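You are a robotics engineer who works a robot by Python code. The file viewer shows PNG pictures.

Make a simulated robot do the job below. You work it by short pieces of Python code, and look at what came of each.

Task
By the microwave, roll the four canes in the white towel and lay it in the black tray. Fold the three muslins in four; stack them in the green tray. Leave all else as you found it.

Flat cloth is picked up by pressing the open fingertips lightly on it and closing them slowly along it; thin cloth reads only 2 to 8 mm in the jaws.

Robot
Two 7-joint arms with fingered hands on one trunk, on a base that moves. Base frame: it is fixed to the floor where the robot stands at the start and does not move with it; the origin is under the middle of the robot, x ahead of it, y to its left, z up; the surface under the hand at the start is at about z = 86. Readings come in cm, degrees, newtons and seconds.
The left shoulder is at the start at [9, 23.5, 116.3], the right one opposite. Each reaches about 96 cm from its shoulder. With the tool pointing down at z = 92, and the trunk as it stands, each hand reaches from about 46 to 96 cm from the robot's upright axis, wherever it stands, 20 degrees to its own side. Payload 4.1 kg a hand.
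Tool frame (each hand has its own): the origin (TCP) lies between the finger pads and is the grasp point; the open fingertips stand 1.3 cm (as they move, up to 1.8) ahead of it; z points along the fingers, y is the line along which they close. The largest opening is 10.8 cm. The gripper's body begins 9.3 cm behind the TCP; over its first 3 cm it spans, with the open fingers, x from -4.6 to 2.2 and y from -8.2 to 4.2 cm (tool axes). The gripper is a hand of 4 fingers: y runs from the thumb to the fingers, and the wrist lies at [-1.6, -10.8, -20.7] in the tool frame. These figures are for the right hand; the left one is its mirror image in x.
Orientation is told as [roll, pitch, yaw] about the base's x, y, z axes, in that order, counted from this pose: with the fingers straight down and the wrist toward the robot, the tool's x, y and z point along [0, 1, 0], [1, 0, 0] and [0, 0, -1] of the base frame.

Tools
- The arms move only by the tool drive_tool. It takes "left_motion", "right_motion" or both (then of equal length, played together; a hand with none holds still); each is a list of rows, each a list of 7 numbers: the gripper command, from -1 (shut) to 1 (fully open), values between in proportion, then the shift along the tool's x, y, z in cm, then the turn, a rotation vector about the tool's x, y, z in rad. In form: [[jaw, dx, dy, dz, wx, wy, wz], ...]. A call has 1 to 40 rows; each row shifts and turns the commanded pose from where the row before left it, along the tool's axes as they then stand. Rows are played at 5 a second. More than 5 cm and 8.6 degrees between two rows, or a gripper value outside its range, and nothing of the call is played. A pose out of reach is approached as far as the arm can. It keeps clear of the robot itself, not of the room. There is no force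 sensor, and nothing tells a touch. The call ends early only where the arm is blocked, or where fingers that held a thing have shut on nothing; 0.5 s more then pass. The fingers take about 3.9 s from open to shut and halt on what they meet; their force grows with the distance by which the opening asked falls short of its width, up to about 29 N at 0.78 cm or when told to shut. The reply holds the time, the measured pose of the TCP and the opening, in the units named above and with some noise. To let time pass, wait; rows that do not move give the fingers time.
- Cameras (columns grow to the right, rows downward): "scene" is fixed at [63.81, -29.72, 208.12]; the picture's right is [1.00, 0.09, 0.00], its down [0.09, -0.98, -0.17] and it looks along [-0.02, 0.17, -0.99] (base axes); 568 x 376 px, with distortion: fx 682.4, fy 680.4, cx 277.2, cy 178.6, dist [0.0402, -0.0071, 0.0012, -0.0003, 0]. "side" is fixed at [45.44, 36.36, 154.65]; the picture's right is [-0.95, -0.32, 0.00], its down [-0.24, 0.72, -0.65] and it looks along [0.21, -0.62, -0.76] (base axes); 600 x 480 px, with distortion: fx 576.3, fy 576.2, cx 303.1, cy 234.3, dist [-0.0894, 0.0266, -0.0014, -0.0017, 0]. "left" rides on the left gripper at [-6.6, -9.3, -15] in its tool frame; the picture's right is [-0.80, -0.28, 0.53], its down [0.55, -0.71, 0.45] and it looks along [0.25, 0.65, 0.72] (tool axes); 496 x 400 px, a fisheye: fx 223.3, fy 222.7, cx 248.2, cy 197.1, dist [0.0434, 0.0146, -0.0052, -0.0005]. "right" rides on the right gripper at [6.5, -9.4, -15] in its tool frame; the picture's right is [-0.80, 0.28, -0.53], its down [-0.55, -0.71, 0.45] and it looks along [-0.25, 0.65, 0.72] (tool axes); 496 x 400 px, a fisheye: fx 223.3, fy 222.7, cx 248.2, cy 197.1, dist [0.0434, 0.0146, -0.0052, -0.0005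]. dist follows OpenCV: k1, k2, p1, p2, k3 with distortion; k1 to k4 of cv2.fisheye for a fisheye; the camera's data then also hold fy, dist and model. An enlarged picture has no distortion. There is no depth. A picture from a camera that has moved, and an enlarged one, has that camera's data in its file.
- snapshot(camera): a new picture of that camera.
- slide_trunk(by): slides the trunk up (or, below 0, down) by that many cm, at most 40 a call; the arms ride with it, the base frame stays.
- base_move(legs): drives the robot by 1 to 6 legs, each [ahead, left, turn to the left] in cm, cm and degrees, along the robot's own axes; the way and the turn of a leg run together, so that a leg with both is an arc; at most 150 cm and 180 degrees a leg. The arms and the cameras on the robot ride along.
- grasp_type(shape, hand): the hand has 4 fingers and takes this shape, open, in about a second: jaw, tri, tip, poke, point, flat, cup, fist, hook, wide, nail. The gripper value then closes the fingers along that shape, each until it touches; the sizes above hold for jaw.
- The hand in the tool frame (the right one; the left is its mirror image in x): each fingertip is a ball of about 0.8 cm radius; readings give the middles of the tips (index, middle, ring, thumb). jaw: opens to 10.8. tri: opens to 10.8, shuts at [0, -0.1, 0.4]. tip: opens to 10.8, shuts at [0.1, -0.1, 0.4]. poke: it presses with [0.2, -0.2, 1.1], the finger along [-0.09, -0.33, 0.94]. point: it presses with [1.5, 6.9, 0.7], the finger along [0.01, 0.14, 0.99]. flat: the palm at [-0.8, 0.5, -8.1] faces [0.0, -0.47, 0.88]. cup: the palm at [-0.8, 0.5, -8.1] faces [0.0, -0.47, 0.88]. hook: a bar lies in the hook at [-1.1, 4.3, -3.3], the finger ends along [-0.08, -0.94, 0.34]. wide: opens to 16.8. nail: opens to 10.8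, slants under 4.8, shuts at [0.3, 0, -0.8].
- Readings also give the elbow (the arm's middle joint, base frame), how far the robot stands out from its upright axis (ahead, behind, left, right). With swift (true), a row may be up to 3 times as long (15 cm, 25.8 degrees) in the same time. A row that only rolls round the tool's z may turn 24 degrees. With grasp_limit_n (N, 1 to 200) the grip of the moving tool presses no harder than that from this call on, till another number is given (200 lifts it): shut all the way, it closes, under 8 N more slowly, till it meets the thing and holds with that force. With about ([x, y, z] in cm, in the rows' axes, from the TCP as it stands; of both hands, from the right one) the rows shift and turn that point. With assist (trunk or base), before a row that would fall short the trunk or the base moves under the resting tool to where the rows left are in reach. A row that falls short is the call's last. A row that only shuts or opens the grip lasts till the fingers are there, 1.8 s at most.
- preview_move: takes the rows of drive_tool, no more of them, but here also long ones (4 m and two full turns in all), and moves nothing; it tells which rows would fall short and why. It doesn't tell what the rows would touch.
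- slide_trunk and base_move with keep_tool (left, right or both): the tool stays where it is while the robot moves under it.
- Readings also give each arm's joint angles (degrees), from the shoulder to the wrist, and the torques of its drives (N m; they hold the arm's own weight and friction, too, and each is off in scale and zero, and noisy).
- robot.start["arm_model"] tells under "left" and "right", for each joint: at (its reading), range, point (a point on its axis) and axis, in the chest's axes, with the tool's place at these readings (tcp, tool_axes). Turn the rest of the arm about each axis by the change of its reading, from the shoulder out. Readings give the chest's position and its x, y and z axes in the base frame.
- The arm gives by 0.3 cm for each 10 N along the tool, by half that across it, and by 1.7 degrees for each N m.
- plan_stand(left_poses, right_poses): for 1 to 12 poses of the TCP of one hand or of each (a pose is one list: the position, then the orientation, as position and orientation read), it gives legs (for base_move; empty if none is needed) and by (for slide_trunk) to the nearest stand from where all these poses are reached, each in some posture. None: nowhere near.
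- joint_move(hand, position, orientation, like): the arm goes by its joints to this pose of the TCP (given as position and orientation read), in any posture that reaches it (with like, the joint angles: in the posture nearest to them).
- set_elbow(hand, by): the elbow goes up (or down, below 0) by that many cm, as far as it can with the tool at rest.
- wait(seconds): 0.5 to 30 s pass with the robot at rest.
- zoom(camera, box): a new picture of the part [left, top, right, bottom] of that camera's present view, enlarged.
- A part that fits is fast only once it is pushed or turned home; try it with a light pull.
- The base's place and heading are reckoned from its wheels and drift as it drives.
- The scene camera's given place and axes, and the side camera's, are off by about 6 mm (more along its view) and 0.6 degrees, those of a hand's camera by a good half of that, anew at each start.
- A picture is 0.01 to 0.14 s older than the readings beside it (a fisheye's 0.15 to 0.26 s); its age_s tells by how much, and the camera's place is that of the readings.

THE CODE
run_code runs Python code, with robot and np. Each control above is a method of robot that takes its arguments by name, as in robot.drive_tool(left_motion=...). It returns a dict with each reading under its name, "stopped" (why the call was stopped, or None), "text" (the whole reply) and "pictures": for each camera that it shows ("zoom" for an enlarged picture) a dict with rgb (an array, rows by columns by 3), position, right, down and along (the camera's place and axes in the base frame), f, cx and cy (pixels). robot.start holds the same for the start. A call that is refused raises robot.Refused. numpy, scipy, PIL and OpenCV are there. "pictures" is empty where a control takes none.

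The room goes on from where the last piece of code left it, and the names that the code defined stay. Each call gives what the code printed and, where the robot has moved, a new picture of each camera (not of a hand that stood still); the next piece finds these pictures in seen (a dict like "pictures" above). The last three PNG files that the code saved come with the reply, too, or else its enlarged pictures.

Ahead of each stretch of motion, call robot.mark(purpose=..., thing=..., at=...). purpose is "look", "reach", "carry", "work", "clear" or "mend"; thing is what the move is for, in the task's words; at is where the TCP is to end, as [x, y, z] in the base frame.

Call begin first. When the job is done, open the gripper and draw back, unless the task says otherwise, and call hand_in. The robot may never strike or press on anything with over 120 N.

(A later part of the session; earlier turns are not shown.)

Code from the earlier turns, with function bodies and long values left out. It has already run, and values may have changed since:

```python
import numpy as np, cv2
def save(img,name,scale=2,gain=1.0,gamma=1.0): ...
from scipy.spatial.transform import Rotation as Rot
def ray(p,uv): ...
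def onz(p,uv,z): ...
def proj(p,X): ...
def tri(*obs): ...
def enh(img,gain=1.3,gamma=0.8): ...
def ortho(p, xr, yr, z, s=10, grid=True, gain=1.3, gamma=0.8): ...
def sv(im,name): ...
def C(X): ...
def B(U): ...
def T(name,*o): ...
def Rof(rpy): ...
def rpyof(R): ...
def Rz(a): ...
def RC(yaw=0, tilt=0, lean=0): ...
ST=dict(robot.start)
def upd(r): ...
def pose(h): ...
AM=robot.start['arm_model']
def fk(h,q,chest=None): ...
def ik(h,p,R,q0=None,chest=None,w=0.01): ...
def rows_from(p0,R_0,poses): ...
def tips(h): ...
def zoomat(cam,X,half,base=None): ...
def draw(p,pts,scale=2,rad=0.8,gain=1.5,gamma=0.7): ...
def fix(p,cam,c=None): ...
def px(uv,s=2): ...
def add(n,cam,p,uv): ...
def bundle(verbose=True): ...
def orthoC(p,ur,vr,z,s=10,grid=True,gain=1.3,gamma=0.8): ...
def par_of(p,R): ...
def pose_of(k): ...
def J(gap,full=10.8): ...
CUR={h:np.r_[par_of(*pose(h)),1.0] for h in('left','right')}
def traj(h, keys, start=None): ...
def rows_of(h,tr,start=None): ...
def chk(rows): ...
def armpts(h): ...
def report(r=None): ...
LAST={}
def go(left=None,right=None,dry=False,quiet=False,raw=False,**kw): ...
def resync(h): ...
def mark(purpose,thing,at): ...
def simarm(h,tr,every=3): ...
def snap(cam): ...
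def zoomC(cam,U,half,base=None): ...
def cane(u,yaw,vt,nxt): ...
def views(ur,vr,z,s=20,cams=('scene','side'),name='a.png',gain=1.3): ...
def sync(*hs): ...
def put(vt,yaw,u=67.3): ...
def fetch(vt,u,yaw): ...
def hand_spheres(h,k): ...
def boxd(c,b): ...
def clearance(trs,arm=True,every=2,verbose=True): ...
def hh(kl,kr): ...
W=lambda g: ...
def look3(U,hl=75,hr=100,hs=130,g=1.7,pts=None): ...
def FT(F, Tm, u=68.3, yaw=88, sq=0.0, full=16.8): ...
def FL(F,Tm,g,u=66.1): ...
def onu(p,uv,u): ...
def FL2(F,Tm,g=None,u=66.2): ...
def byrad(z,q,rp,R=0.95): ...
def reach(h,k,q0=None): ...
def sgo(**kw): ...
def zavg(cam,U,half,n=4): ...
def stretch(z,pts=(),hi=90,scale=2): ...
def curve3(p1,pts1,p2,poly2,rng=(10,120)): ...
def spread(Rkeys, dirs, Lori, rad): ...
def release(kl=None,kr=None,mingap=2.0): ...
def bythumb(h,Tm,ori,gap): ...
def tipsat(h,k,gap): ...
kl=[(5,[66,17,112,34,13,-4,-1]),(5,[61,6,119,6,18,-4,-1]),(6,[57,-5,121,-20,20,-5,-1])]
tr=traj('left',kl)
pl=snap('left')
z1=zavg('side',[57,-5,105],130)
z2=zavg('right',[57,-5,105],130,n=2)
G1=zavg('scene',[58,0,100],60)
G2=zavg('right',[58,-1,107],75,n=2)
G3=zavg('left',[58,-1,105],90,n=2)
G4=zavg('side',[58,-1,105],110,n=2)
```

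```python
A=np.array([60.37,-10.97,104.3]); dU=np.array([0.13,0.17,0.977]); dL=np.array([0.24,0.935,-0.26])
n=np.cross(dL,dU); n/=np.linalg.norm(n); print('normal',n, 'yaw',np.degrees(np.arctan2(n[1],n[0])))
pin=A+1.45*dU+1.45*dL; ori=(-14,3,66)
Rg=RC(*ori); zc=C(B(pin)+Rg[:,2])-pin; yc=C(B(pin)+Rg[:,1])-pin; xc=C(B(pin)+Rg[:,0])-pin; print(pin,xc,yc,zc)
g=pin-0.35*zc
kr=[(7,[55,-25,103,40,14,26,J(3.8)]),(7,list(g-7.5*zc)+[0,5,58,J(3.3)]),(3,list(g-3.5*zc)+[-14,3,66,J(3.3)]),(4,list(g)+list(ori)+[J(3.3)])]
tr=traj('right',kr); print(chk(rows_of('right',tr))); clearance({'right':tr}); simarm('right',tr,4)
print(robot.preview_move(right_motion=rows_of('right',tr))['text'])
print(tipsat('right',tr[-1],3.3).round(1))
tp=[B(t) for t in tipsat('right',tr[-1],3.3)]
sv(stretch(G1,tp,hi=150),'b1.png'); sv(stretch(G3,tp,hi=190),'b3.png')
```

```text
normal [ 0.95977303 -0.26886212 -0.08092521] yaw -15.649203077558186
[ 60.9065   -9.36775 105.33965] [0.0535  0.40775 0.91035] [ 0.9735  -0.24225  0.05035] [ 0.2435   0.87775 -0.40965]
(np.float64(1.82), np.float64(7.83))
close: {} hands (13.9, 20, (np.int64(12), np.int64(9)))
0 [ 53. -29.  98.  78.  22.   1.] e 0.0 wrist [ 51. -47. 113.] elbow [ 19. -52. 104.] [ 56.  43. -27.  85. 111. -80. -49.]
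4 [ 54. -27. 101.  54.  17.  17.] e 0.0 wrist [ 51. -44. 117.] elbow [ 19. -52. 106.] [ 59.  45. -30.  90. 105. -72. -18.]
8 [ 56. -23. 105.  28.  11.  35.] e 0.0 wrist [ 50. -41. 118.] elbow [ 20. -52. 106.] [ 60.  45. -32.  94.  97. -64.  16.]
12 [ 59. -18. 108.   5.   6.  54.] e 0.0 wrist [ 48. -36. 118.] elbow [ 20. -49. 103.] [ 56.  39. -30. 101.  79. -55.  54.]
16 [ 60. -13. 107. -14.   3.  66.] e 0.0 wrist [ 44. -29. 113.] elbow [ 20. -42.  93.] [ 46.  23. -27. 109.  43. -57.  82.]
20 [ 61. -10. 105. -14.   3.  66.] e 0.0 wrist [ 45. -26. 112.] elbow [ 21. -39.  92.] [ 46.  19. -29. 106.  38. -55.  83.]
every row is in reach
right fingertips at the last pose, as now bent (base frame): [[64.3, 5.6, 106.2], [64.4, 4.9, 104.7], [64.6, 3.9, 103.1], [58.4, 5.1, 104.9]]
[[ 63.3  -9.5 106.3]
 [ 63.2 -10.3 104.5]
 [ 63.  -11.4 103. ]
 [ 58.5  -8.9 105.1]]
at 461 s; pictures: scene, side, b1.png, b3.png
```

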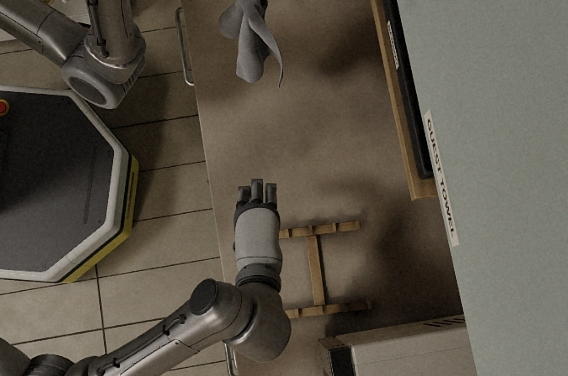

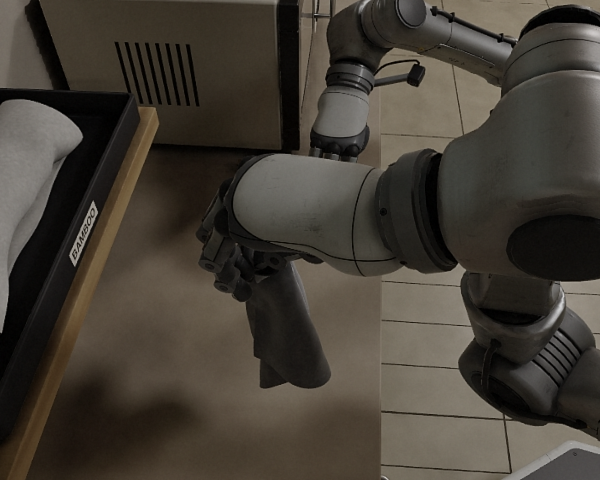

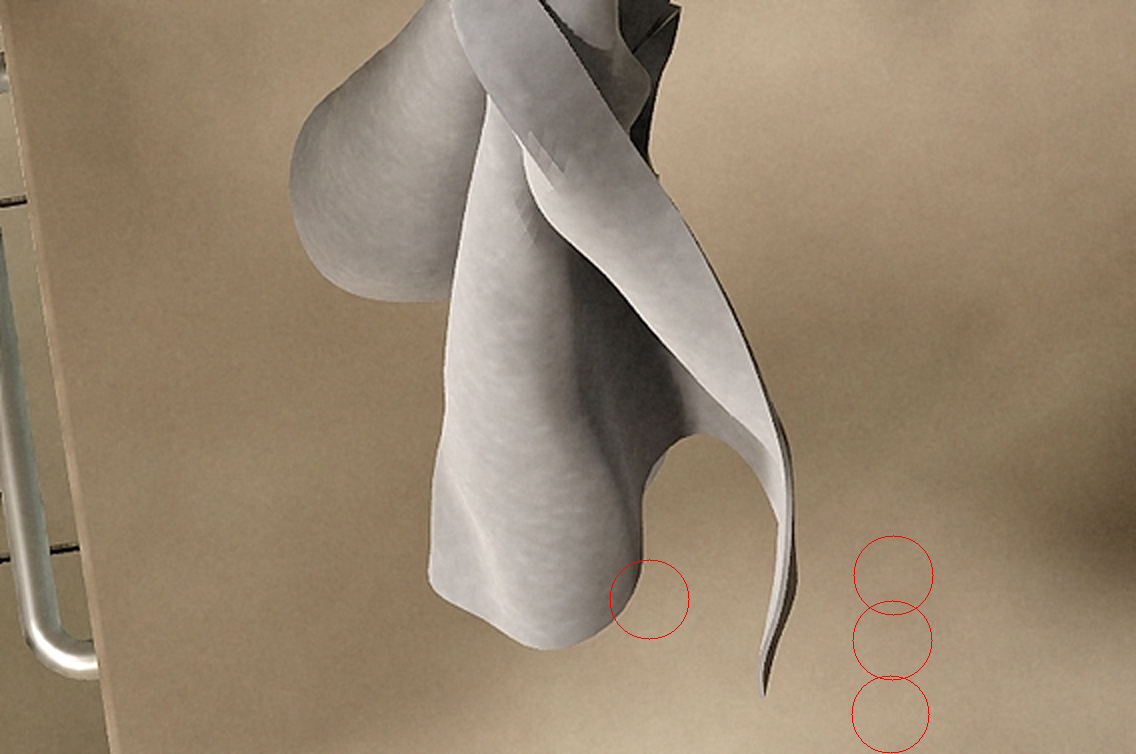

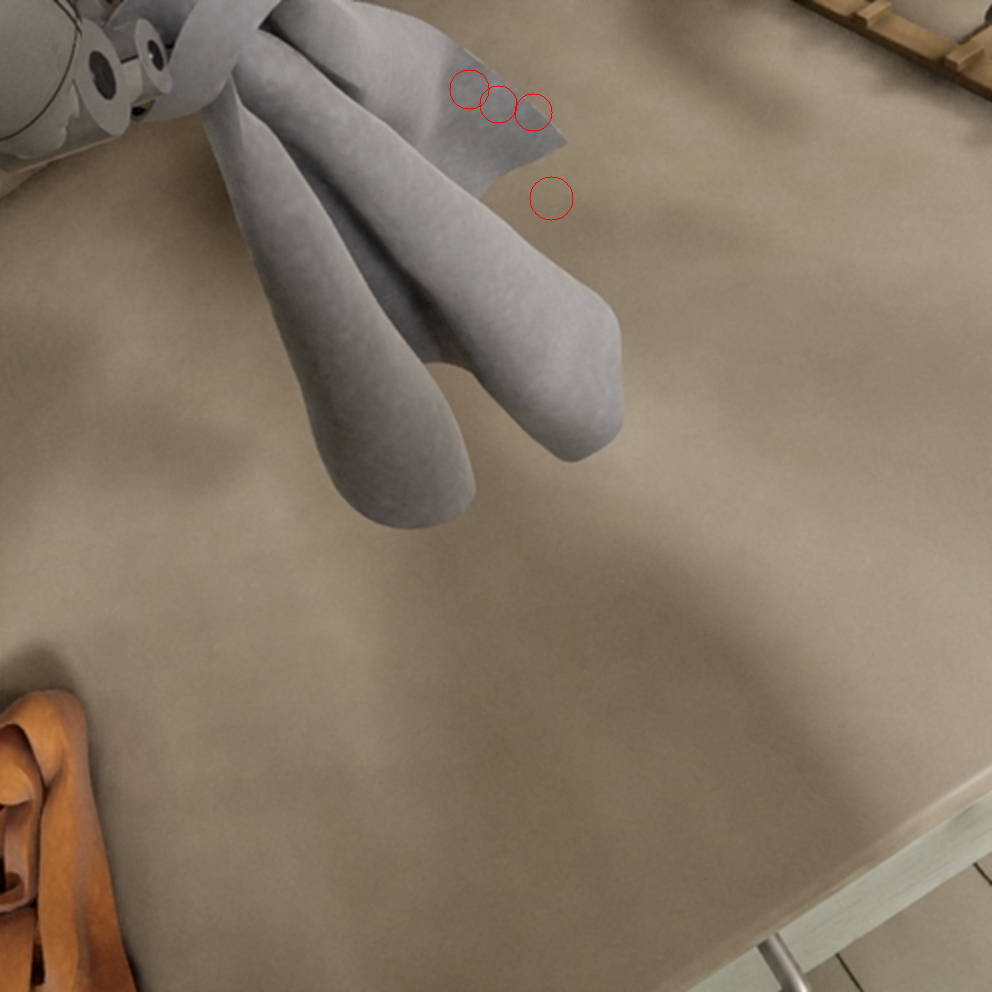

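```python
mark('reach','grey muslin corner',g)
sgo(right=kr,grasp_limit_n=200)
H1=zavg('right',pin,45,n=2); H2=zavg('scene',pin,45,n=2)
sv(stretch(H1,[B(pin)],hi=190),'b1.png'); sv(stretch(H2,[B(pin)],hi=150),'b2.png')
```

```text
t 466.1 wall 22.4 stopped None
left [ 58.4  -0.8 120.4 -10.   19.4  -4.6] err [-0.01  0.02  0.01  0.1  -0.   -0.  ] gap 0.14 elbow [ 33.  -3. 105.] q [74.6, -14.3, 19.7, 109.5, -27.8, -115.9, -5.3]
right [ 60.8  -9.7 105.6 -13.9   3.3  65.8] err [-0.07 -0.01  0.07  0.1   0.3  -0.2 ] gap 3.26 elbow [ 21. -44.  96.] q [50.0, 27.9, -38.5, 107.2, 37.6, -48.0, 93.5]
at 466 s; pictures: scene, right, side, b1.png, b2.png
```

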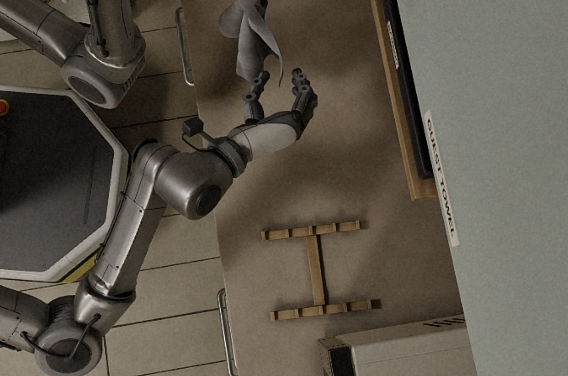

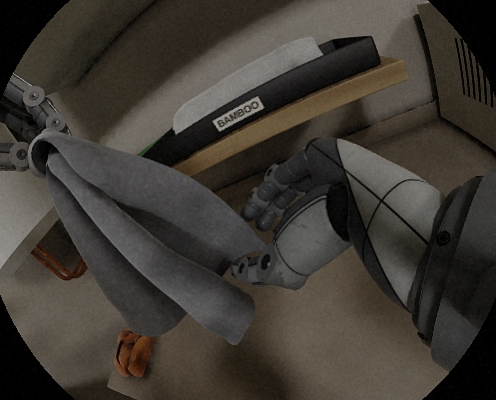

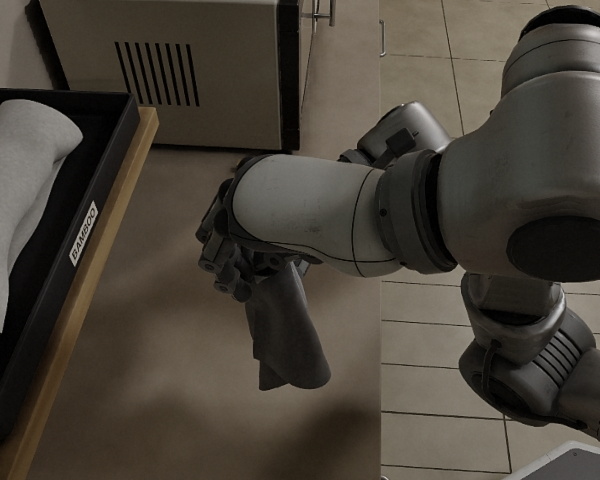

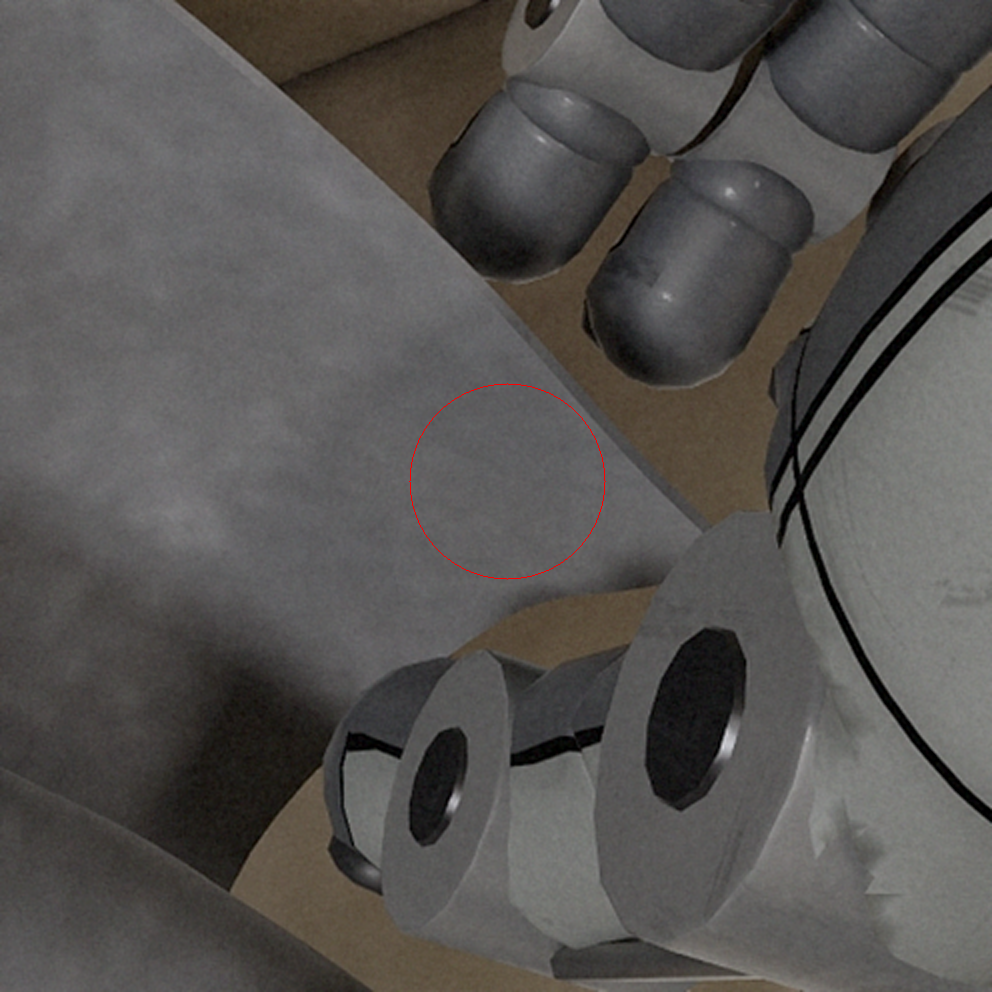

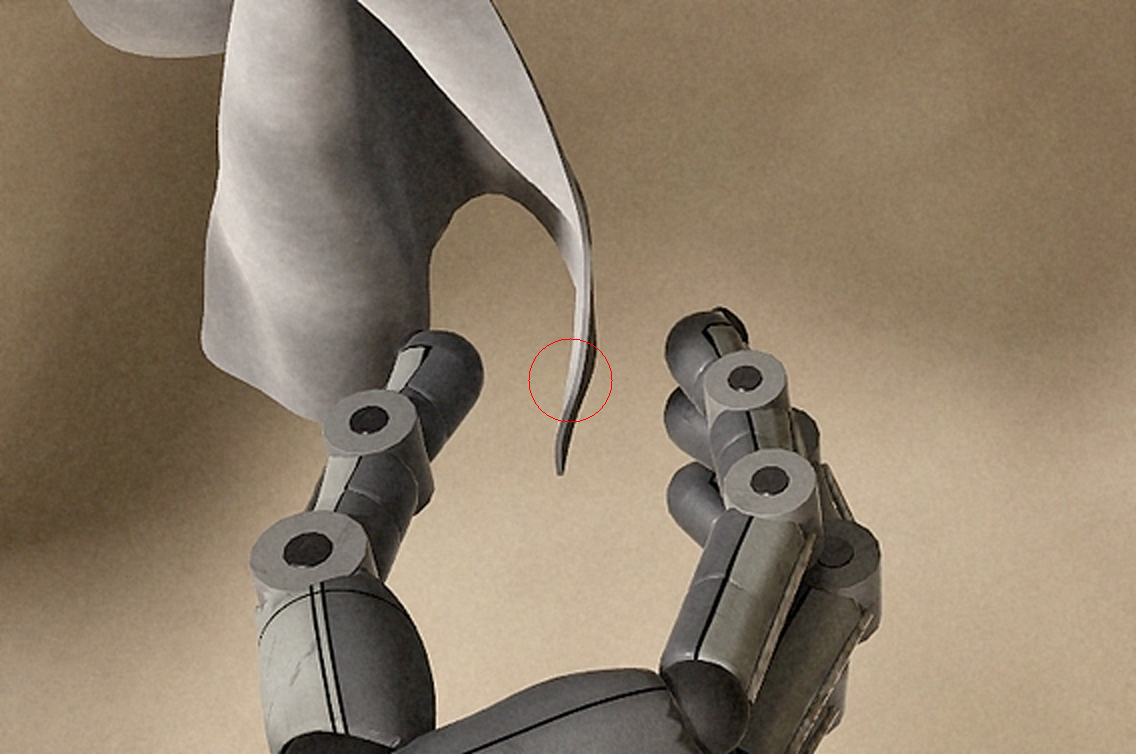

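```python
g2=g+0.2*zc
sgo(right=[(1,list(g2)+list(ori)+[J(2.2)]),(1,list(g2)+list(ori)+[-1]),(2,list(g2)+list(ori)+[-1])],grasp_limit_n=200)
print(ST['right_fingertips'])
H1=zavg('right',pin,45,n=2); H2=zavg('scene',pin,45,n=2); H3=zavg('right',CUR['left'][:3],40,n=2)
sv(stretch(H1,[B(pin)],hi=190),'b1.png'); sv(stretch(H2,[B(pin)],hi=150),'b2.png'); sv(stretch(H3,hi=190),'b3.png')
```

```text
t 468.2 wall 10.6 stopped None
left [ 58.4  -0.8 120.4 -10.   19.4  -4.6] err [-0.    0.02  0.    0.1  -0.   -0.  ] gap 0.14 elbow [ 33.  -3. 105.] q [74.6, -14.3, 19.7, 109.5, -27.8, -115.9, -5.3]
right [ 60.8  -9.5 105.4 -13.9   3.3  65.8] err [-0.05 -0.02  0.05  0.1   0.3  -0.2 ] gap 0.0 elbow [ 21. -43.  96.] q [50.0, 27.7, -38.6, 107.0, 37.4, -47.9, 93.5]
[[0.83, 0.6, 0.49], [-1.34, 0.01, 0.38], [-2.89, -0.03, 0.06], [0.15, -0.59, 0.46]]
at 469 s; pictures: scene, right, side, b1.png, b2.png, b3.png
```

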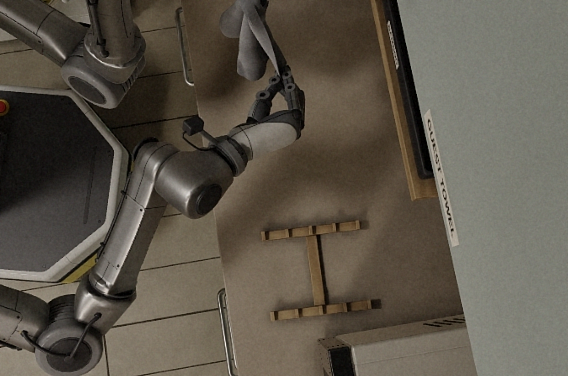

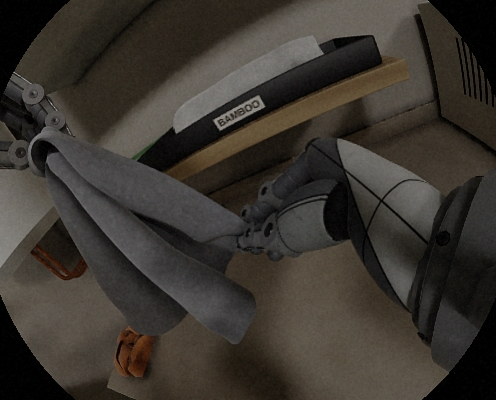

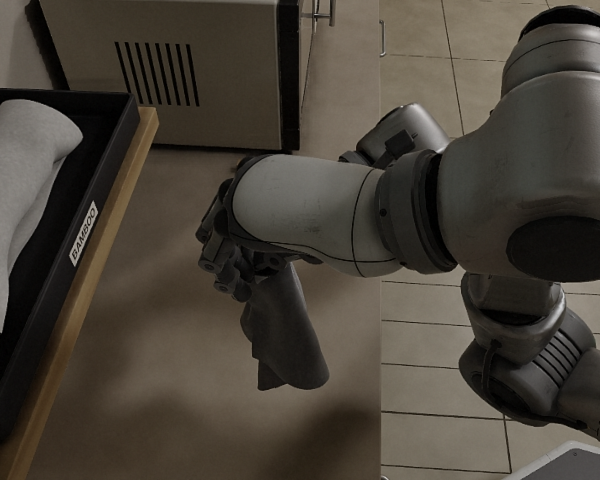

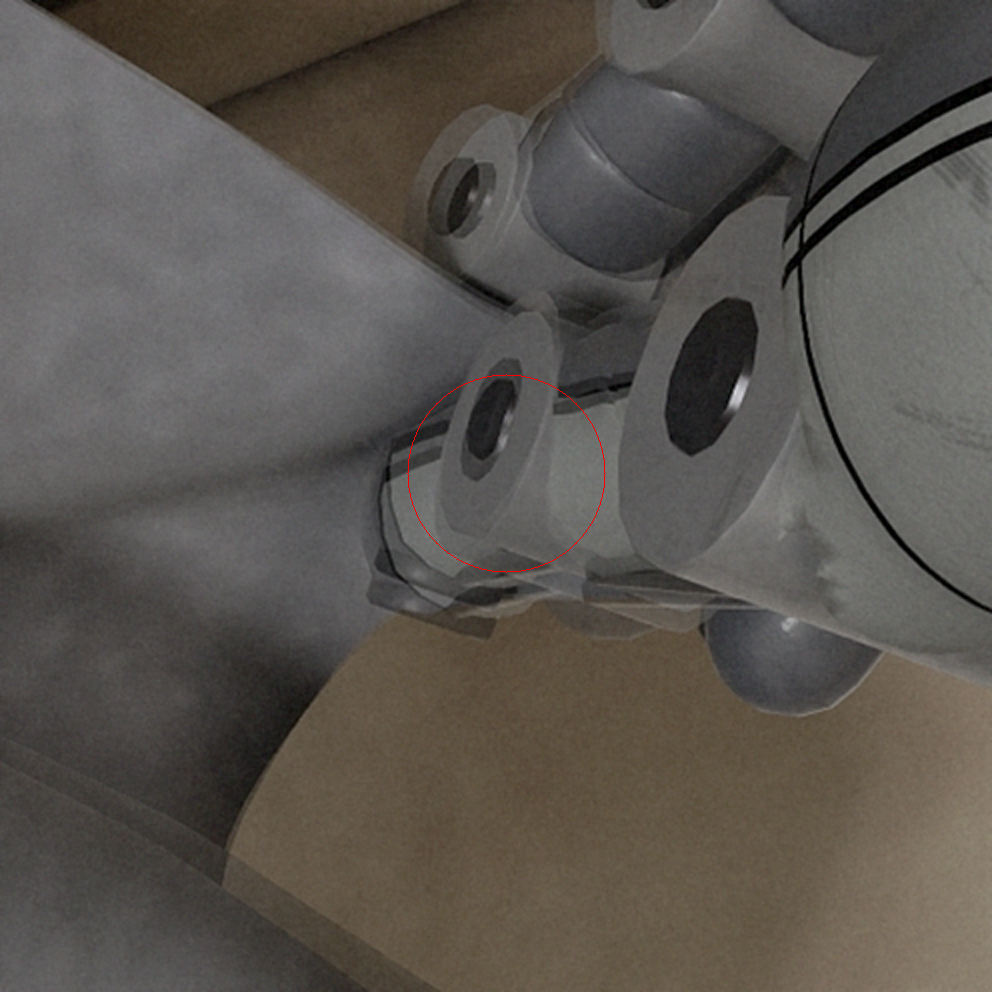

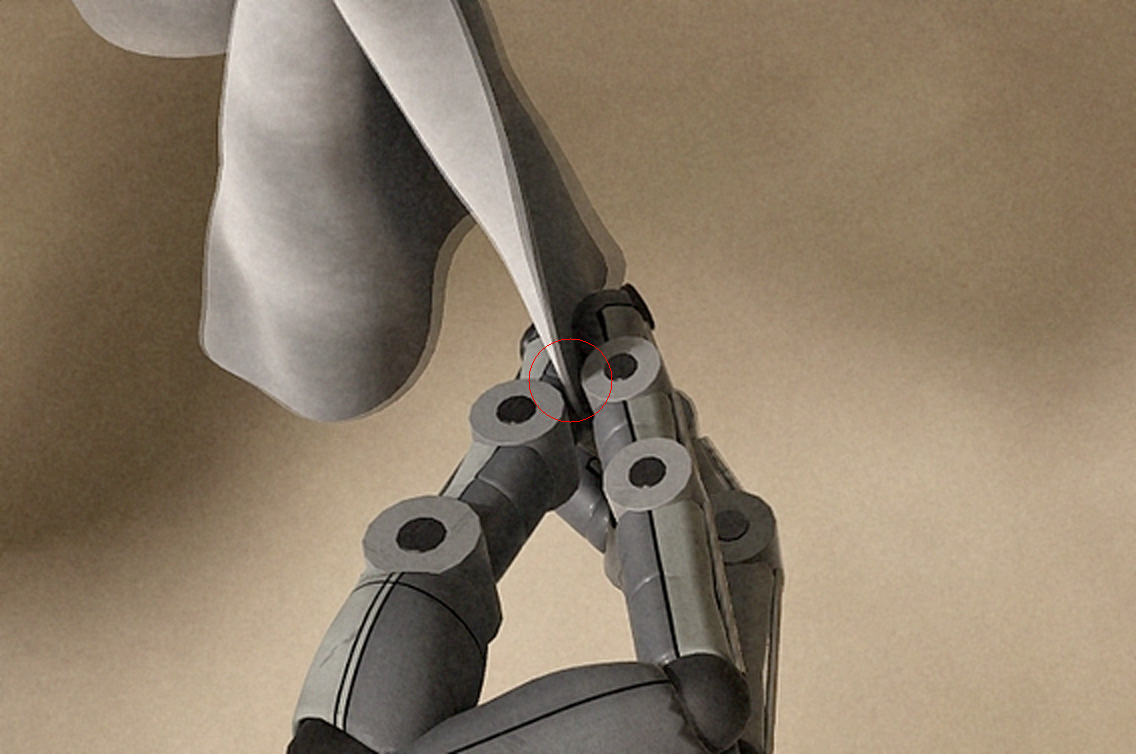

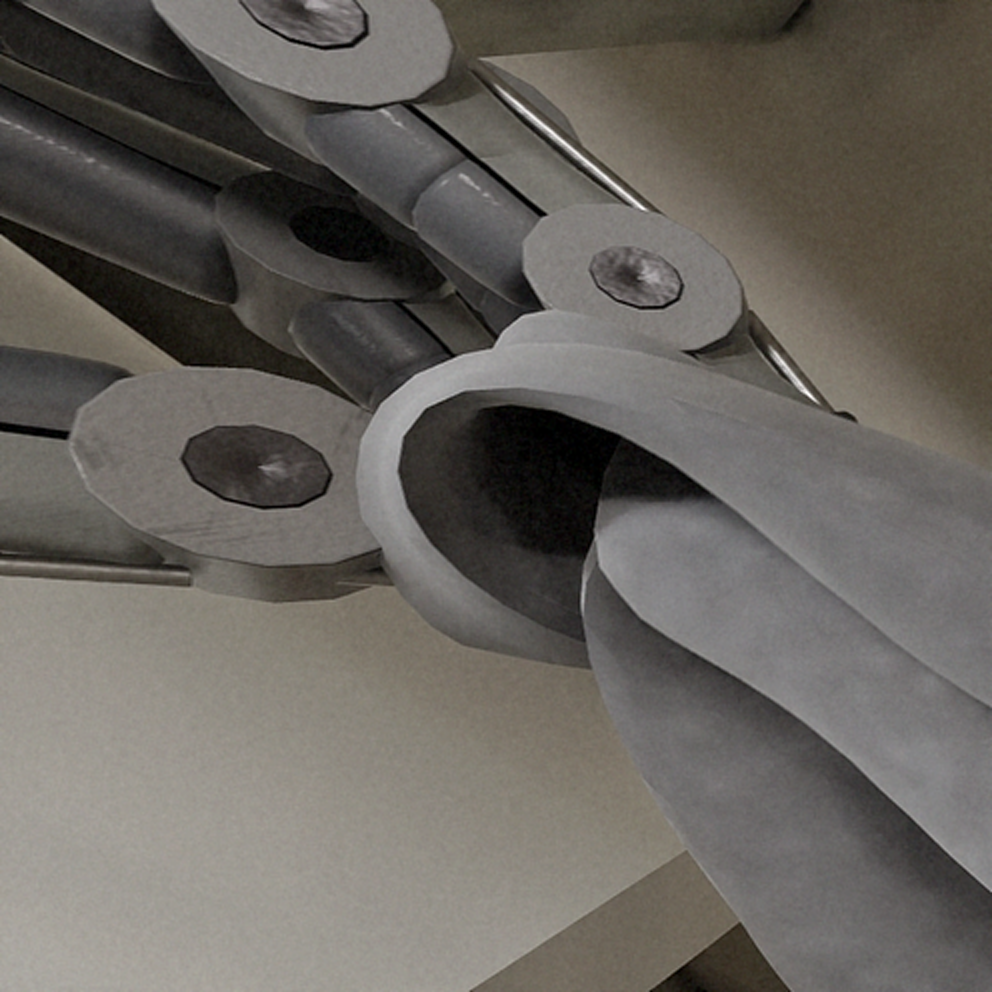

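```python
kr=[(6,[62,-11.5,113,12,6,42,-1]),(7,[64,-13,120,45,10,5,-1]),(4,[64,-13,121,55,10,-8,-1])]
kl=[(6,[56.5,2,117,-25,18,0,-1]),(7,[54.5,-0.5,111,-50,14,14,-1]),(4,[53.5,-2.5,109,-62,12,24,-1])]
trR=traj('right',kr); trL=traj('left',kl); print(chk(rows_of('right',trR)),chk(rows_of('left',trL)))
print(np.linalg.norm(trR[:,:3]-trL[:,:3],axis=1).round(1))
clearance({'left':trL,'right':trR}); simarm('right',trR,4); simarm('left',trL,4)
kl2=kl+[(4,[51,0,109,-70,12,34,J(4)]),(7,[47,-6,103,-90,8,62,J(4)]),(5,[56,-10,99,-90,5,70,J(3.3)])]
trL2=traj('left',kl2); simarm('left',trL2,4)
rl=rows_of('left',trL2); rr=rows_of('right',trR); rr=list(rr)+[[-1,0,0,0,0,0,0]]*(len(rl)-len(rr))
print(robot.preview_move(left_motion=rl,right_motion=rr)['text'])
```

```text
(np.float64(1.75), np.float64(7.47)) (np.float64(1.09), np.float64(4.56))
[17.2 16.5 15.8 15.3 15.1 15.1 15.1 15.3 15.7 16.3 17.  17.6 18.1 18.4
 18.7 19.  19.1]
left 2 ik err 0.8 [  78.  -20.   31.  110.  -32. -112.  -19.]
left 4 ik err 2.3 [  77.  -20.   34.  112.  -29. -112.  -26.]
left 6 ik err 3.5 [  74.  -20.   32.  113.  -25. -112.  -29.]
left 8 ik err 4.3 [  68.  -20.   27.  115.  -20. -112.  -32.]
left 10 ik err 4.7 [  63.  -20.   22.  118.  -16. -112.  -35.]
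left 12 ik err 4.6 [  58.  -20.   17.  120.  -13. -112.  -39.]
left 14 ik err 4.2 [  54.  -20.   13.  122.  -10. -112.  -43.]
left 16 ik err 3.6 [  52.  -20.   10.  123.   -9. -112.  -46.]
close: {} hands (13.0, 0, (np.int64(12), np.int64(9)))
0 [ 61. -10. 106. -13.   3.  65.] e 0.0 wrist [ 46. -26. 113.] elbow [ 21. -44.  97.] [ 52.  29. -39. 106.  41. -47.  92.]
4 [ 62. -11. 112.   7.   5.  47.] e 0.0 wrist [ 52. -29. 124.] elbow [ 26. -44. 107.] [ 67.  32. -35.  94.  73. -60.  57.]
8 [ 63. -12. 117.  27.   8.  26.] e 0.0 wrist [ 56. -28. 133.] elbow [ 29. -41. 116.] [ 81.  30. -36.  78.  84. -73.  26.]
12 [ 64. -13. 120.  45.  10.   5.] e 0.0 wrist [ 56. -25. 138.] elbow [ 30. -39. 121.] [ 89.  29. -38.  72.  85. -77.   2.]
16 [ 64. -13. 121.  55.  10.  -8.] e 0.0 wrist [ 55. -24. 140.] elbow [ 30. -39. 121.] [ 90.  30. -39.  76.  82. -76.  -7.]
0 [ 58.  -1. 120. -11.  19.  -4.] e 0.0 wrist [ 42.   6. 136.] elbow [ 31.  -6. 107.] [  78.  -19.   27.  108.  -33. -112.  -12.]
4 [ 57.   2. 118. -22.  18.  -1.] e 2.34 wrist [ 43.   9. 133.] elbow [ 31.  -6. 106.] [  77.  -20.   34.  112.  -29. -112.  -26.]
8 [ 56.   1. 114. -35.  16.   5.] e 4.35 wrist [ 43.   9. 129.] elbow [ 30.  -4. 101.] [  68.  -20.   27.  115.  -20. -112.  -32.]
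12 [ 54.  -0. 111. -50.  14.  14.] e 4.65 wrist [ 42.   7. 125.] elbow [28. -3. 96.] [  58.  -20.   17.  120.  -13. -112.  -39.]
16 [ 54.  -2. 109. -62.  12.  24.] e 3.64 wrist [ 41.   6. 123.] elbow [26. -2. 93.] [  52.  -20.   10.  123.   -9. -112.  -46.]
0 [ 58.  -1. 120. -11.  19.  -4.] e 0.0 wrist [ 42.   6. 136.] elbow [ 31.  -6. 107.] [  78.  -19.   27.  108.  -33. -112.  -12.]
4 [ 57.   2. 118. -22.  18.  -1.] e 2.34 wrist [ 43.   9. 133.] elbow [ 31.  -6. 106.] [  77.  -20.   34.  112.  -29. -112.  -26.]
8 [ 56.   1. 114. -35.  16.   5.] e 4.35 wrist [ 43.   9. 129.] elbow [ 30.  -4. 101.] [  68.  -20.   27.  115.  -20. -112.  -32.]
12 [ 54.  -0. 111. -50.  14.  14.] e 4.65 wrist [ 42.   7. 125.] elbow [28. -3. 96.] [  58.  -20.   17.  120.  -13. -112.  -39.]
16 [ 54.  -2. 109. -62.  12.  24.] e 3.64 wrist [ 41.   6. 123.] elbow [26. -2. 93.] [  52.  -20.   10.  123.   -9. -112.  -46.]
20 [ 51.   0. 109. -70.  12.  34.] e 4.04 wrist [ 36.   8. 121.] elbow [24. -0. 91.] [  46.  -20.    6.  133.   -7. -112.  -56.]
24 [ 48.  -3. 106. -84.  10.  51.] e 0.53 wrist [ 32.   8. 118.] elbow [21.  1. 87.] [  38.  -20.   -3.  141.   -2. -112.  -68.]
28 [ 48.  -7. 102. -90.   7.  64.] e 0.0 wrist [ 30.   5. 111.] elbow [13.  5. 82.] [ 19. -18. -19. 140.  -4. -88. -77.]
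32 [ 56. -10.  99. -90.   5.  70.] e 0.0 wrist [ 37.   2. 107.] elbow [15.  7. 81.] [ 21. -15. -15. 124.  -1. -70. -81.]
left hand would fall short: row 2, 3, 4, 5, 6, 7, 8, 9, 10 (row 2: the arm would meet the robot's body; short by 0.6 cm and 2.0 degrees; another posture of the arm reaches the last pose; with assist the robot looks for a place from which the rows are in reach)
left fingertips at the last pose, as now bent (base frame): [[57.1, 2.4, 97.7], [57.6, 3.1, 99.9], [57.7, 3.8, 101.5], [56.6, 3.4, 98.7]]
right fingertips at the last pose, as now bent (base frame): [[64.6, 3.6, 120.4], [66.0, 2.1, 120.8], [67.8, 1.4, 121.3], [65.0, 2.5, 120.7]]
at 470 s; pictures: scene, side
```

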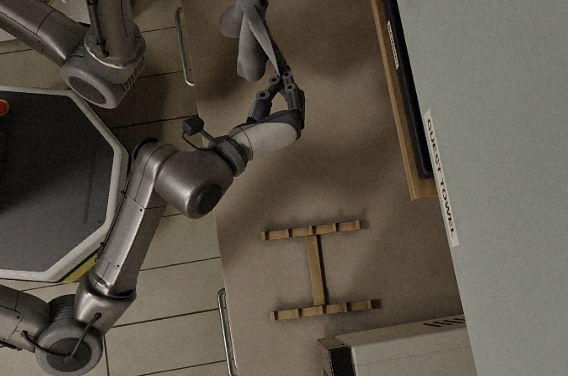

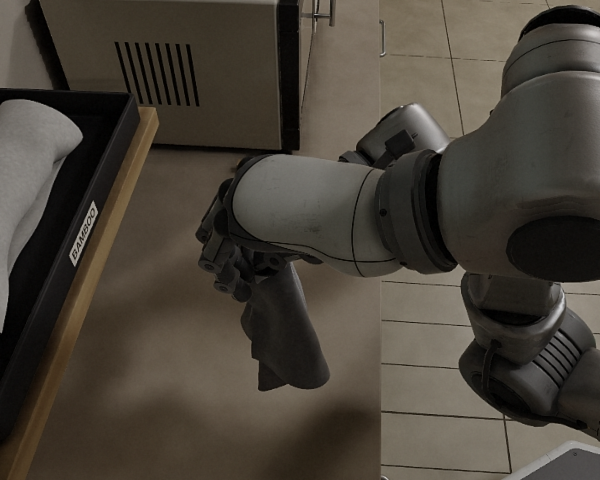

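```python
from scipy.optimize import least_squares
def manifold(h,k,q0,step=8,n=16,sgn=1,verbose=True):
    p,R=pose_of(list(k)); q=np.array(q0,float); out=[]; prev=None; rg=np.array(AM[h]['range'])
    def f(q):
        a,b,_=fk(h,q); return np.r_[a-p,Rot.from_matrix(b@R.T).as_rotvec()*30]
    for i in range(n):
        for _ in range(6):
            Jm=np.array([(f(q+0.01*np.eye(7)[j])-f(q))/0.01 for j in range(7)]).T
            q=q-np.linalg.pinv(Jm)@f(q)
        nv=np.linalg.svd(Jm)[2][-1]
        if prev is None: nv*=sgn*np.sign(nv[1])
        elif nv@prev<0: nv=-nv
        prev=nv; el=C(fk(h,q)[2][3]); m=min((q-rg[:,0]).min(),(rg[:,1]-q).min())
        if verbose: print(q.round(0),'elbow',el.round(0),'margin',round(m))
        out.append(q.copy()); q=q+step*nv
    return out
qs=manifold('left',CUR['left'],ST['left_joint angles'],step=18,n=18)
print()
k=[56,-10,99,-90,5,70,0]; q=reach('left',k,np.array([21,-15,-15,124,-1,-70,-81.])); qs2=manifold('left',k,q,step=18,n=14)
print()
k=[45.2,-8,114,-90,8,25,0]; q=reach('left',k,qs[10]); qs3=manifold('left',k,q,step=18,n=6); qs3=manifold('left',k,q,step=18,n=6,sgn=-1)
```

```text
[  74.  -14.   20.  109.  -28. -115.   -5.] elbow [ 33.  -3. 105.] margin 0
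[  71.   -7.   11.  110.  -19. -119.    4.] elbow [ 35.   1. 104.] margin -4
[  68.    0.    4.  112.   -9. -122.   14.] elbow [ 38.   5. 103.] margin -7
[  67.    8.   -3.  114.    1. -123.   24.] elbow [ 39.  10. 103.] margin -8
[  66.   16.   -9.  116.   11. -122.   35.] elbow [ 41.  14. 104.] margin -7
[  66.   24.  -15.  118.   21. -120.   45.] elbow [ 42.  19. 105.] margin -5
[  67.   33.  -22.  120.   31. -116.   55.] elbow [ 42.  24. 108.] margin -1
[  70.   42.  -29.  121.   39. -110.   64.] elbow [ 42.  29. 111.] margin 5
[  74.   50.  -37.  122.   45. -102.   71.] elbow [ 42.  33. 116.] margin 13
[ 80.  58. -47. 123.  50. -95.  78.] elbow [ 40.  36. 120.] margin 20
[ 88.  64. -58. 124.  53. -87.  83.] elbow [ 39.  38. 125.] margin 20
[ 96.  67. -71. 125.  56. -80.  88.] elbow [ 37.  39. 129.] margin 19
[106.  70. -83. 125.  57. -73.  92.] elbow [ 35.  39. 133.] margin 19
[116.  70. -96. 125.  58. -67.  96.] elbow [ 33.  38. 137.] margin 19
[ 126.   70. -109.  125.   58.  -60.  100.] elbow [ 31.  38. 140.] margin 19
[ 135.   67. -122.  125.   57.  -53.  104.] elbow [ 29.  36. 144.] margin 19
[ 144.   64. -134.  124.   56.  -45.  109.] elbow [ 27.  34. 147.] margin 13
[ 151.   58. -145.  124.   54.  -37.  116.] elbow [ 24.  31. 150.] margin 2

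left [56, -10, 99, -90, 5, 70, 0] e 0.0 wrist [ 37.   2. 107.] elbow [15.  7. 81.] [ 21. -15. -15. 124.  -1. -70. -81.]
[ 21. -15. -15. 124.  -1. -70. -81.] elbow [15.  7. 81.] margin 8
[ 22.  -5. -21. 125.  -1. -68. -68.] elbow [18. 12. 81.] margin 18
[ 25.   6. -28. 125.  -2. -66. -55.] elbow [22. 18. 81.] margin 19
[ 28.  16. -35. 125.  -3. -65. -42.] elbow [26. 23. 83.] margin 19
[ 33.  25. -42. 125.  -4. -63. -30.] elbow [29. 28. 87.] margin 19
[ 38.  33. -50. 124.  -6. -62. -17.] elbow [32. 31. 91.] margin 20
[ 44.  40. -58. 124.  -8. -61.  -5.] elbow [35. 33. 96.] margin 20
[ 52.  46. -68. 124. -10. -60.   7.] elbow [ 37.  35. 101.] margin 20
[ 60.  50. -78. 124. -12. -60.  18.] elbow [ 39.  35. 106.] margin 20
[ 69.  52. -89. 124. -14. -60.  29.] elbow [ 40.  35. 111.] margin 20
[  79.   53. -100.  123.  -16.  -61.   39.] elbow [ 41.  34. 116.] margin 21
[  88.   53. -111.  123.  -18.  -62.   49.] elbow [ 42.  32. 121.] margin 21
[  97.   50. -122.  122.  -19.  -63.   60.] elbow [ 42.  29. 125.] margin 22
[ 106.   46. -133.  122.  -20.  -64.   70.] elbow [ 41.  26. 130.] margin 14

left [45.2, -8, 114, -90, 8, 25, 0] e 0.0 wrist [ 38.   5. 132.] elbow [ 38.  39. 123.] [ 83.  64. -55. 136.  72. -59.  17.]
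[ 83.  64. -55. 136.  72. -59.  17.] elbow [ 38.  39. 123.] margin 8
[ 92.  68. -67. 136.  72. -51.  19.] elbow [ 37.  40. 128.] margin 8
[102.  71. -80. 137.  71. -43.  22.] elbow [ 35.  40. 132.] margin 7
[112.  72. -92. 137.  69. -36.  25.] elbow [ 34.  39. 135.] margin 7
[ 121.   71. -105.  136.   66.  -29.   30.] elbow [ 32.  39. 139.] margin 8
[ 130.   69. -117.  136.   61.  -22.   35.] elbow [ 30.  37. 142.] margin 8
[ 83.  64. -55. 136.  72. -59.  17.] elbow [ 38.  39. 123.] margin 8
[ 75.  58. -44. 136.  72. -69.  14.] elbow [ 40.  37. 118.] margin 8
[ 69.  51. -34. 135.  71. -79.  11.] elbow [ 41.  34. 113.] margin 9
[ 64.  42. -26. 135.  68. -90.   7.] elbow [ 41.  30. 108.] margin 9
[  61.   32.  -18.  135.   65. -101.    3.] elbow [ 41.  25. 104.] margin 9
[  59.   21.  -12.  134.   60. -112.   -2.] elbow [ 40.  19. 100.] margin 3
at 470 s; pictures: none, as the robot has not moved
```

```python
kr=[(6,[62,-11.5,113,12,6,42,-1]),(7,[64,-13,120,45,10,5,-1]),(3,[64,-13,121,55,10,-8,-1])]
kl=[(6,[58,1.5,116,-12,36,-4,-1]),(7,[56.5,-0.5,110,-28,44,2,-1]),(3,[56,-1.5,108.5,-36,44,6,-1])]
trR=traj('right',kr); trL=traj('left',kl); print(chk(rows_of('right',trR)),chk(rows_of('left',trL)))
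print(np.linalg.norm(trR[:,:3]-trL[:,:3],axis=1).round(1))
clearance({'left':trL,'right':trR})
kl2=kl+[(3,[56,-1.5,108.5,-36,44,6,J(4)]),(5,[53,4,110,-52,38,16,J(4)]),(9,[48,0,105,-85,14,50,J(4)]),(6,[56,-10,99,-90,5,70,J(3.3)])]
trL2=traj('left',kl2); simarm('left',trL2,3)
rl=rows_of('left',trL2); rr=rows_of('right',trR); rr=list(rr)+[[-1,0,0,0,0,0,0]]*(len(rl)-len(rr))
r=robot.preview_move(left_motion=rl,right_motion=rr); print(r['text']); print(r.keys())
```

```text
(np.float64(1.75), np.float64(7.47)) (np.float64(1.11), np.float64(3.78))
[17.1 16.2 15.2 14.4 14.  13.9 14.  14.2 14.8 15.5 16.3 17.1 17.7 18.2
 18.6 18.8]
close: {} hands (13.6, 0, (np.int64(12), np.int64(9)))
0 [ 58.  -1. 120. -10.  20.  -5.] e 0.0 wrist [ 42.   6. 136.] elbow [ 32.  -5. 106.] [  76.  -18.   24.  109.  -32. -112.  -10.]
3 [ 58.   1. 118. -11.  30.  -4.] e 0.0 wrist [ 40.   8. 130.] elbow [ 30.  -4. 100.] [  66.  -20.   20.  120.  -28. -104.  -12.]
6 [ 58.   1. 115. -13.  38.  -4.] e 0.0 wrist [ 38.   9. 125.] elbow [27. -2. 95.] [ 56. -20.  15. 127. -22. -97. -12.]
9 [ 57.   1. 112. -20.  42.  -1.] e 0.0 wrist [ 37.  10. 120.] elbow [25. -0. 91.] [ 47. -20.  11. 131. -14. -91. -14.]
12 [ 56.  -0. 110. -28.  44.   2.] e 0.0 wrist [ 37.  11. 117.] elbow [23.  1. 89.] [ 41. -20.   9. 133.  -6. -89. -18.]
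15 [ 56.  -2. 108. -36.  44.   6.] e 0.0 wrist [ 38.  11. 116.] elbow [22.  2. 87.] [ 38. -19.   9. 134.   0. -89. -22.]
18 [ 56.  -2. 108. -36.  44.   6.] e 0.0 wrist [ 38.  11. 116.] elbow [22.  2. 87.] [ 38. -19.   9. 134.   0. -89. -22.]
21 [ 54.   2. 109. -44.  41.  11.] e 0.0 wrist [ 37.  16. 118.] elbow [26.  5. 88.] [  41.  -13.   13.  139.   10. -100.  -23.]
24 [ 52.   4. 110. -56.  36.  19.] e 0.33 wrist [ 37.  18. 120.] elbow [28.  4. 90.] [  46.  -12.   20.  141.   16. -112.  -32.]
27 [ 50.   3. 109. -69.  28.  30.] e 1.84 wrist [ 37.  16. 120.] elbow [29. 10. 88.] [  42.   -4.   10.  141.   23. -112.  -32.]
30 [ 48.   1. 107. -80.  19.  42.] e 2.86 wrist [ 36.  13. 118.] elbow [25.  6. 87.] [  39.  -12.    6.  141.   14. -112.  -53.]
33 [ 49.  -1. 104. -86.  12.  54.] e 1.8 wrist [ 34.  10. 115.] elbow [19.  2. 86.] [  33.  -20.   -0.  141.    3. -106.  -73.]
36 [ 54.  -8. 100. -89.   6.  66.] e 0.0 wrist [ 35.   4. 109.] elbow [14.  4. 82.] [ 22. -19. -11. 130.  -0. -79. -83.]
38 [ 56. -10.  99. -90.   5.  70.] e 0.0 wrist [ 37.   2. 107.] elbow [14.  4. 82.] [ 21. -19. -12. 124.  -1. -71. -85.]
every row is in reach
left fingertips at the last pose, as now bent (base frame): [[57.2, 2.4, 97.7], [57.6, 3.1, 99.8], [57.7, 3.8, 101.5], [56.7, 3.4, 98.7]]
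right fingertips at the last pose, as now bent (base frame): [[64.6, 3.6, 120.4], [66.1, 2.1, 120.8], [67.8, 1.4, 121.3], [65.0, 2.5, 120.7]]
dict_keys(['stopped', 'text', 'every row is in reach', 'left fingertips at the last pose, as now bent (base frame)', 'right fingertips at the last pose, as now bent (base frame)', 'pictures'])
at 470 s; pictures: scene, side
```

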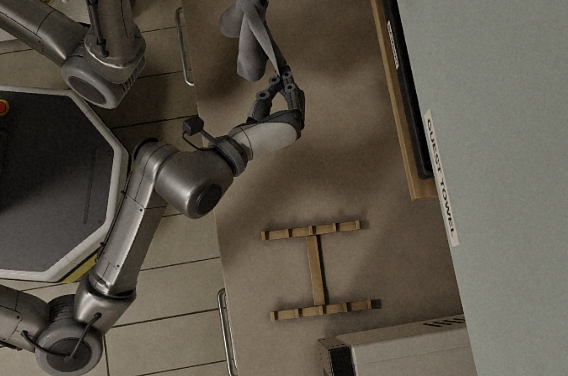

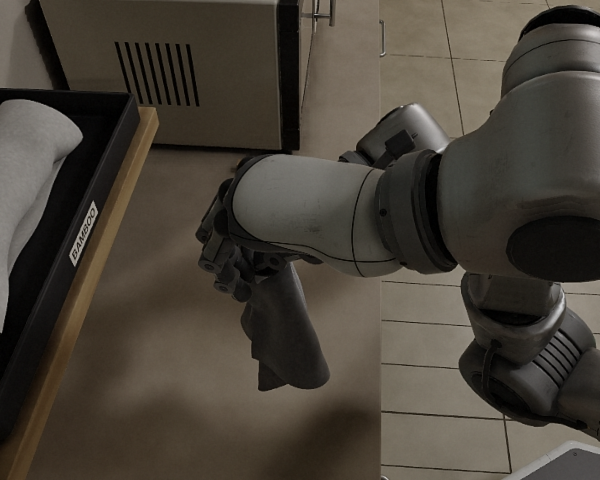

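```python
mark('work','grey muslin',[64,-13,121])
sgo(left=kl,right=kr,grasp_limit_n=200)
H1=zavg('right',CUR['right'][:3],60,n=1); H2=zavg('scene',[59,-8,110],80,n=1); H3=zavg('left',[59,-8,108],130,n=1)
sv(stretch(H1,hi=190),'b1.png'); sv(stretch(H2,hi=150),'b2.png'); sv(stretch(H3,hi=190),'b3.png')
```

```text
t 473.3 wall 28.1 stopped None
left [ 56.1  -1.3 108.5 -35.7  44.1   5.7] err [ 0.06  0.17 -0.04  0.3   0.1  -0.3 ] gap 0.14 elbow [27. 17. 84.] q [32.4, 5.3, -8.5, 135.4, 5.3, -83.0, 5.9]
right [ 64.  -12.8 121.   55.    9.8  -8.2] err [-0.01  0.17  0.03  0.   -0.2  -0.2 ] gap 0.0 elbow [ 29. -40. 124.] q [93.1, 33.3, -46.9, 77.6, 87.5, -70.9, -5.9]
at 474 s; pictures: scene, right, left, side, b1.png, b2.png, b3.png
```

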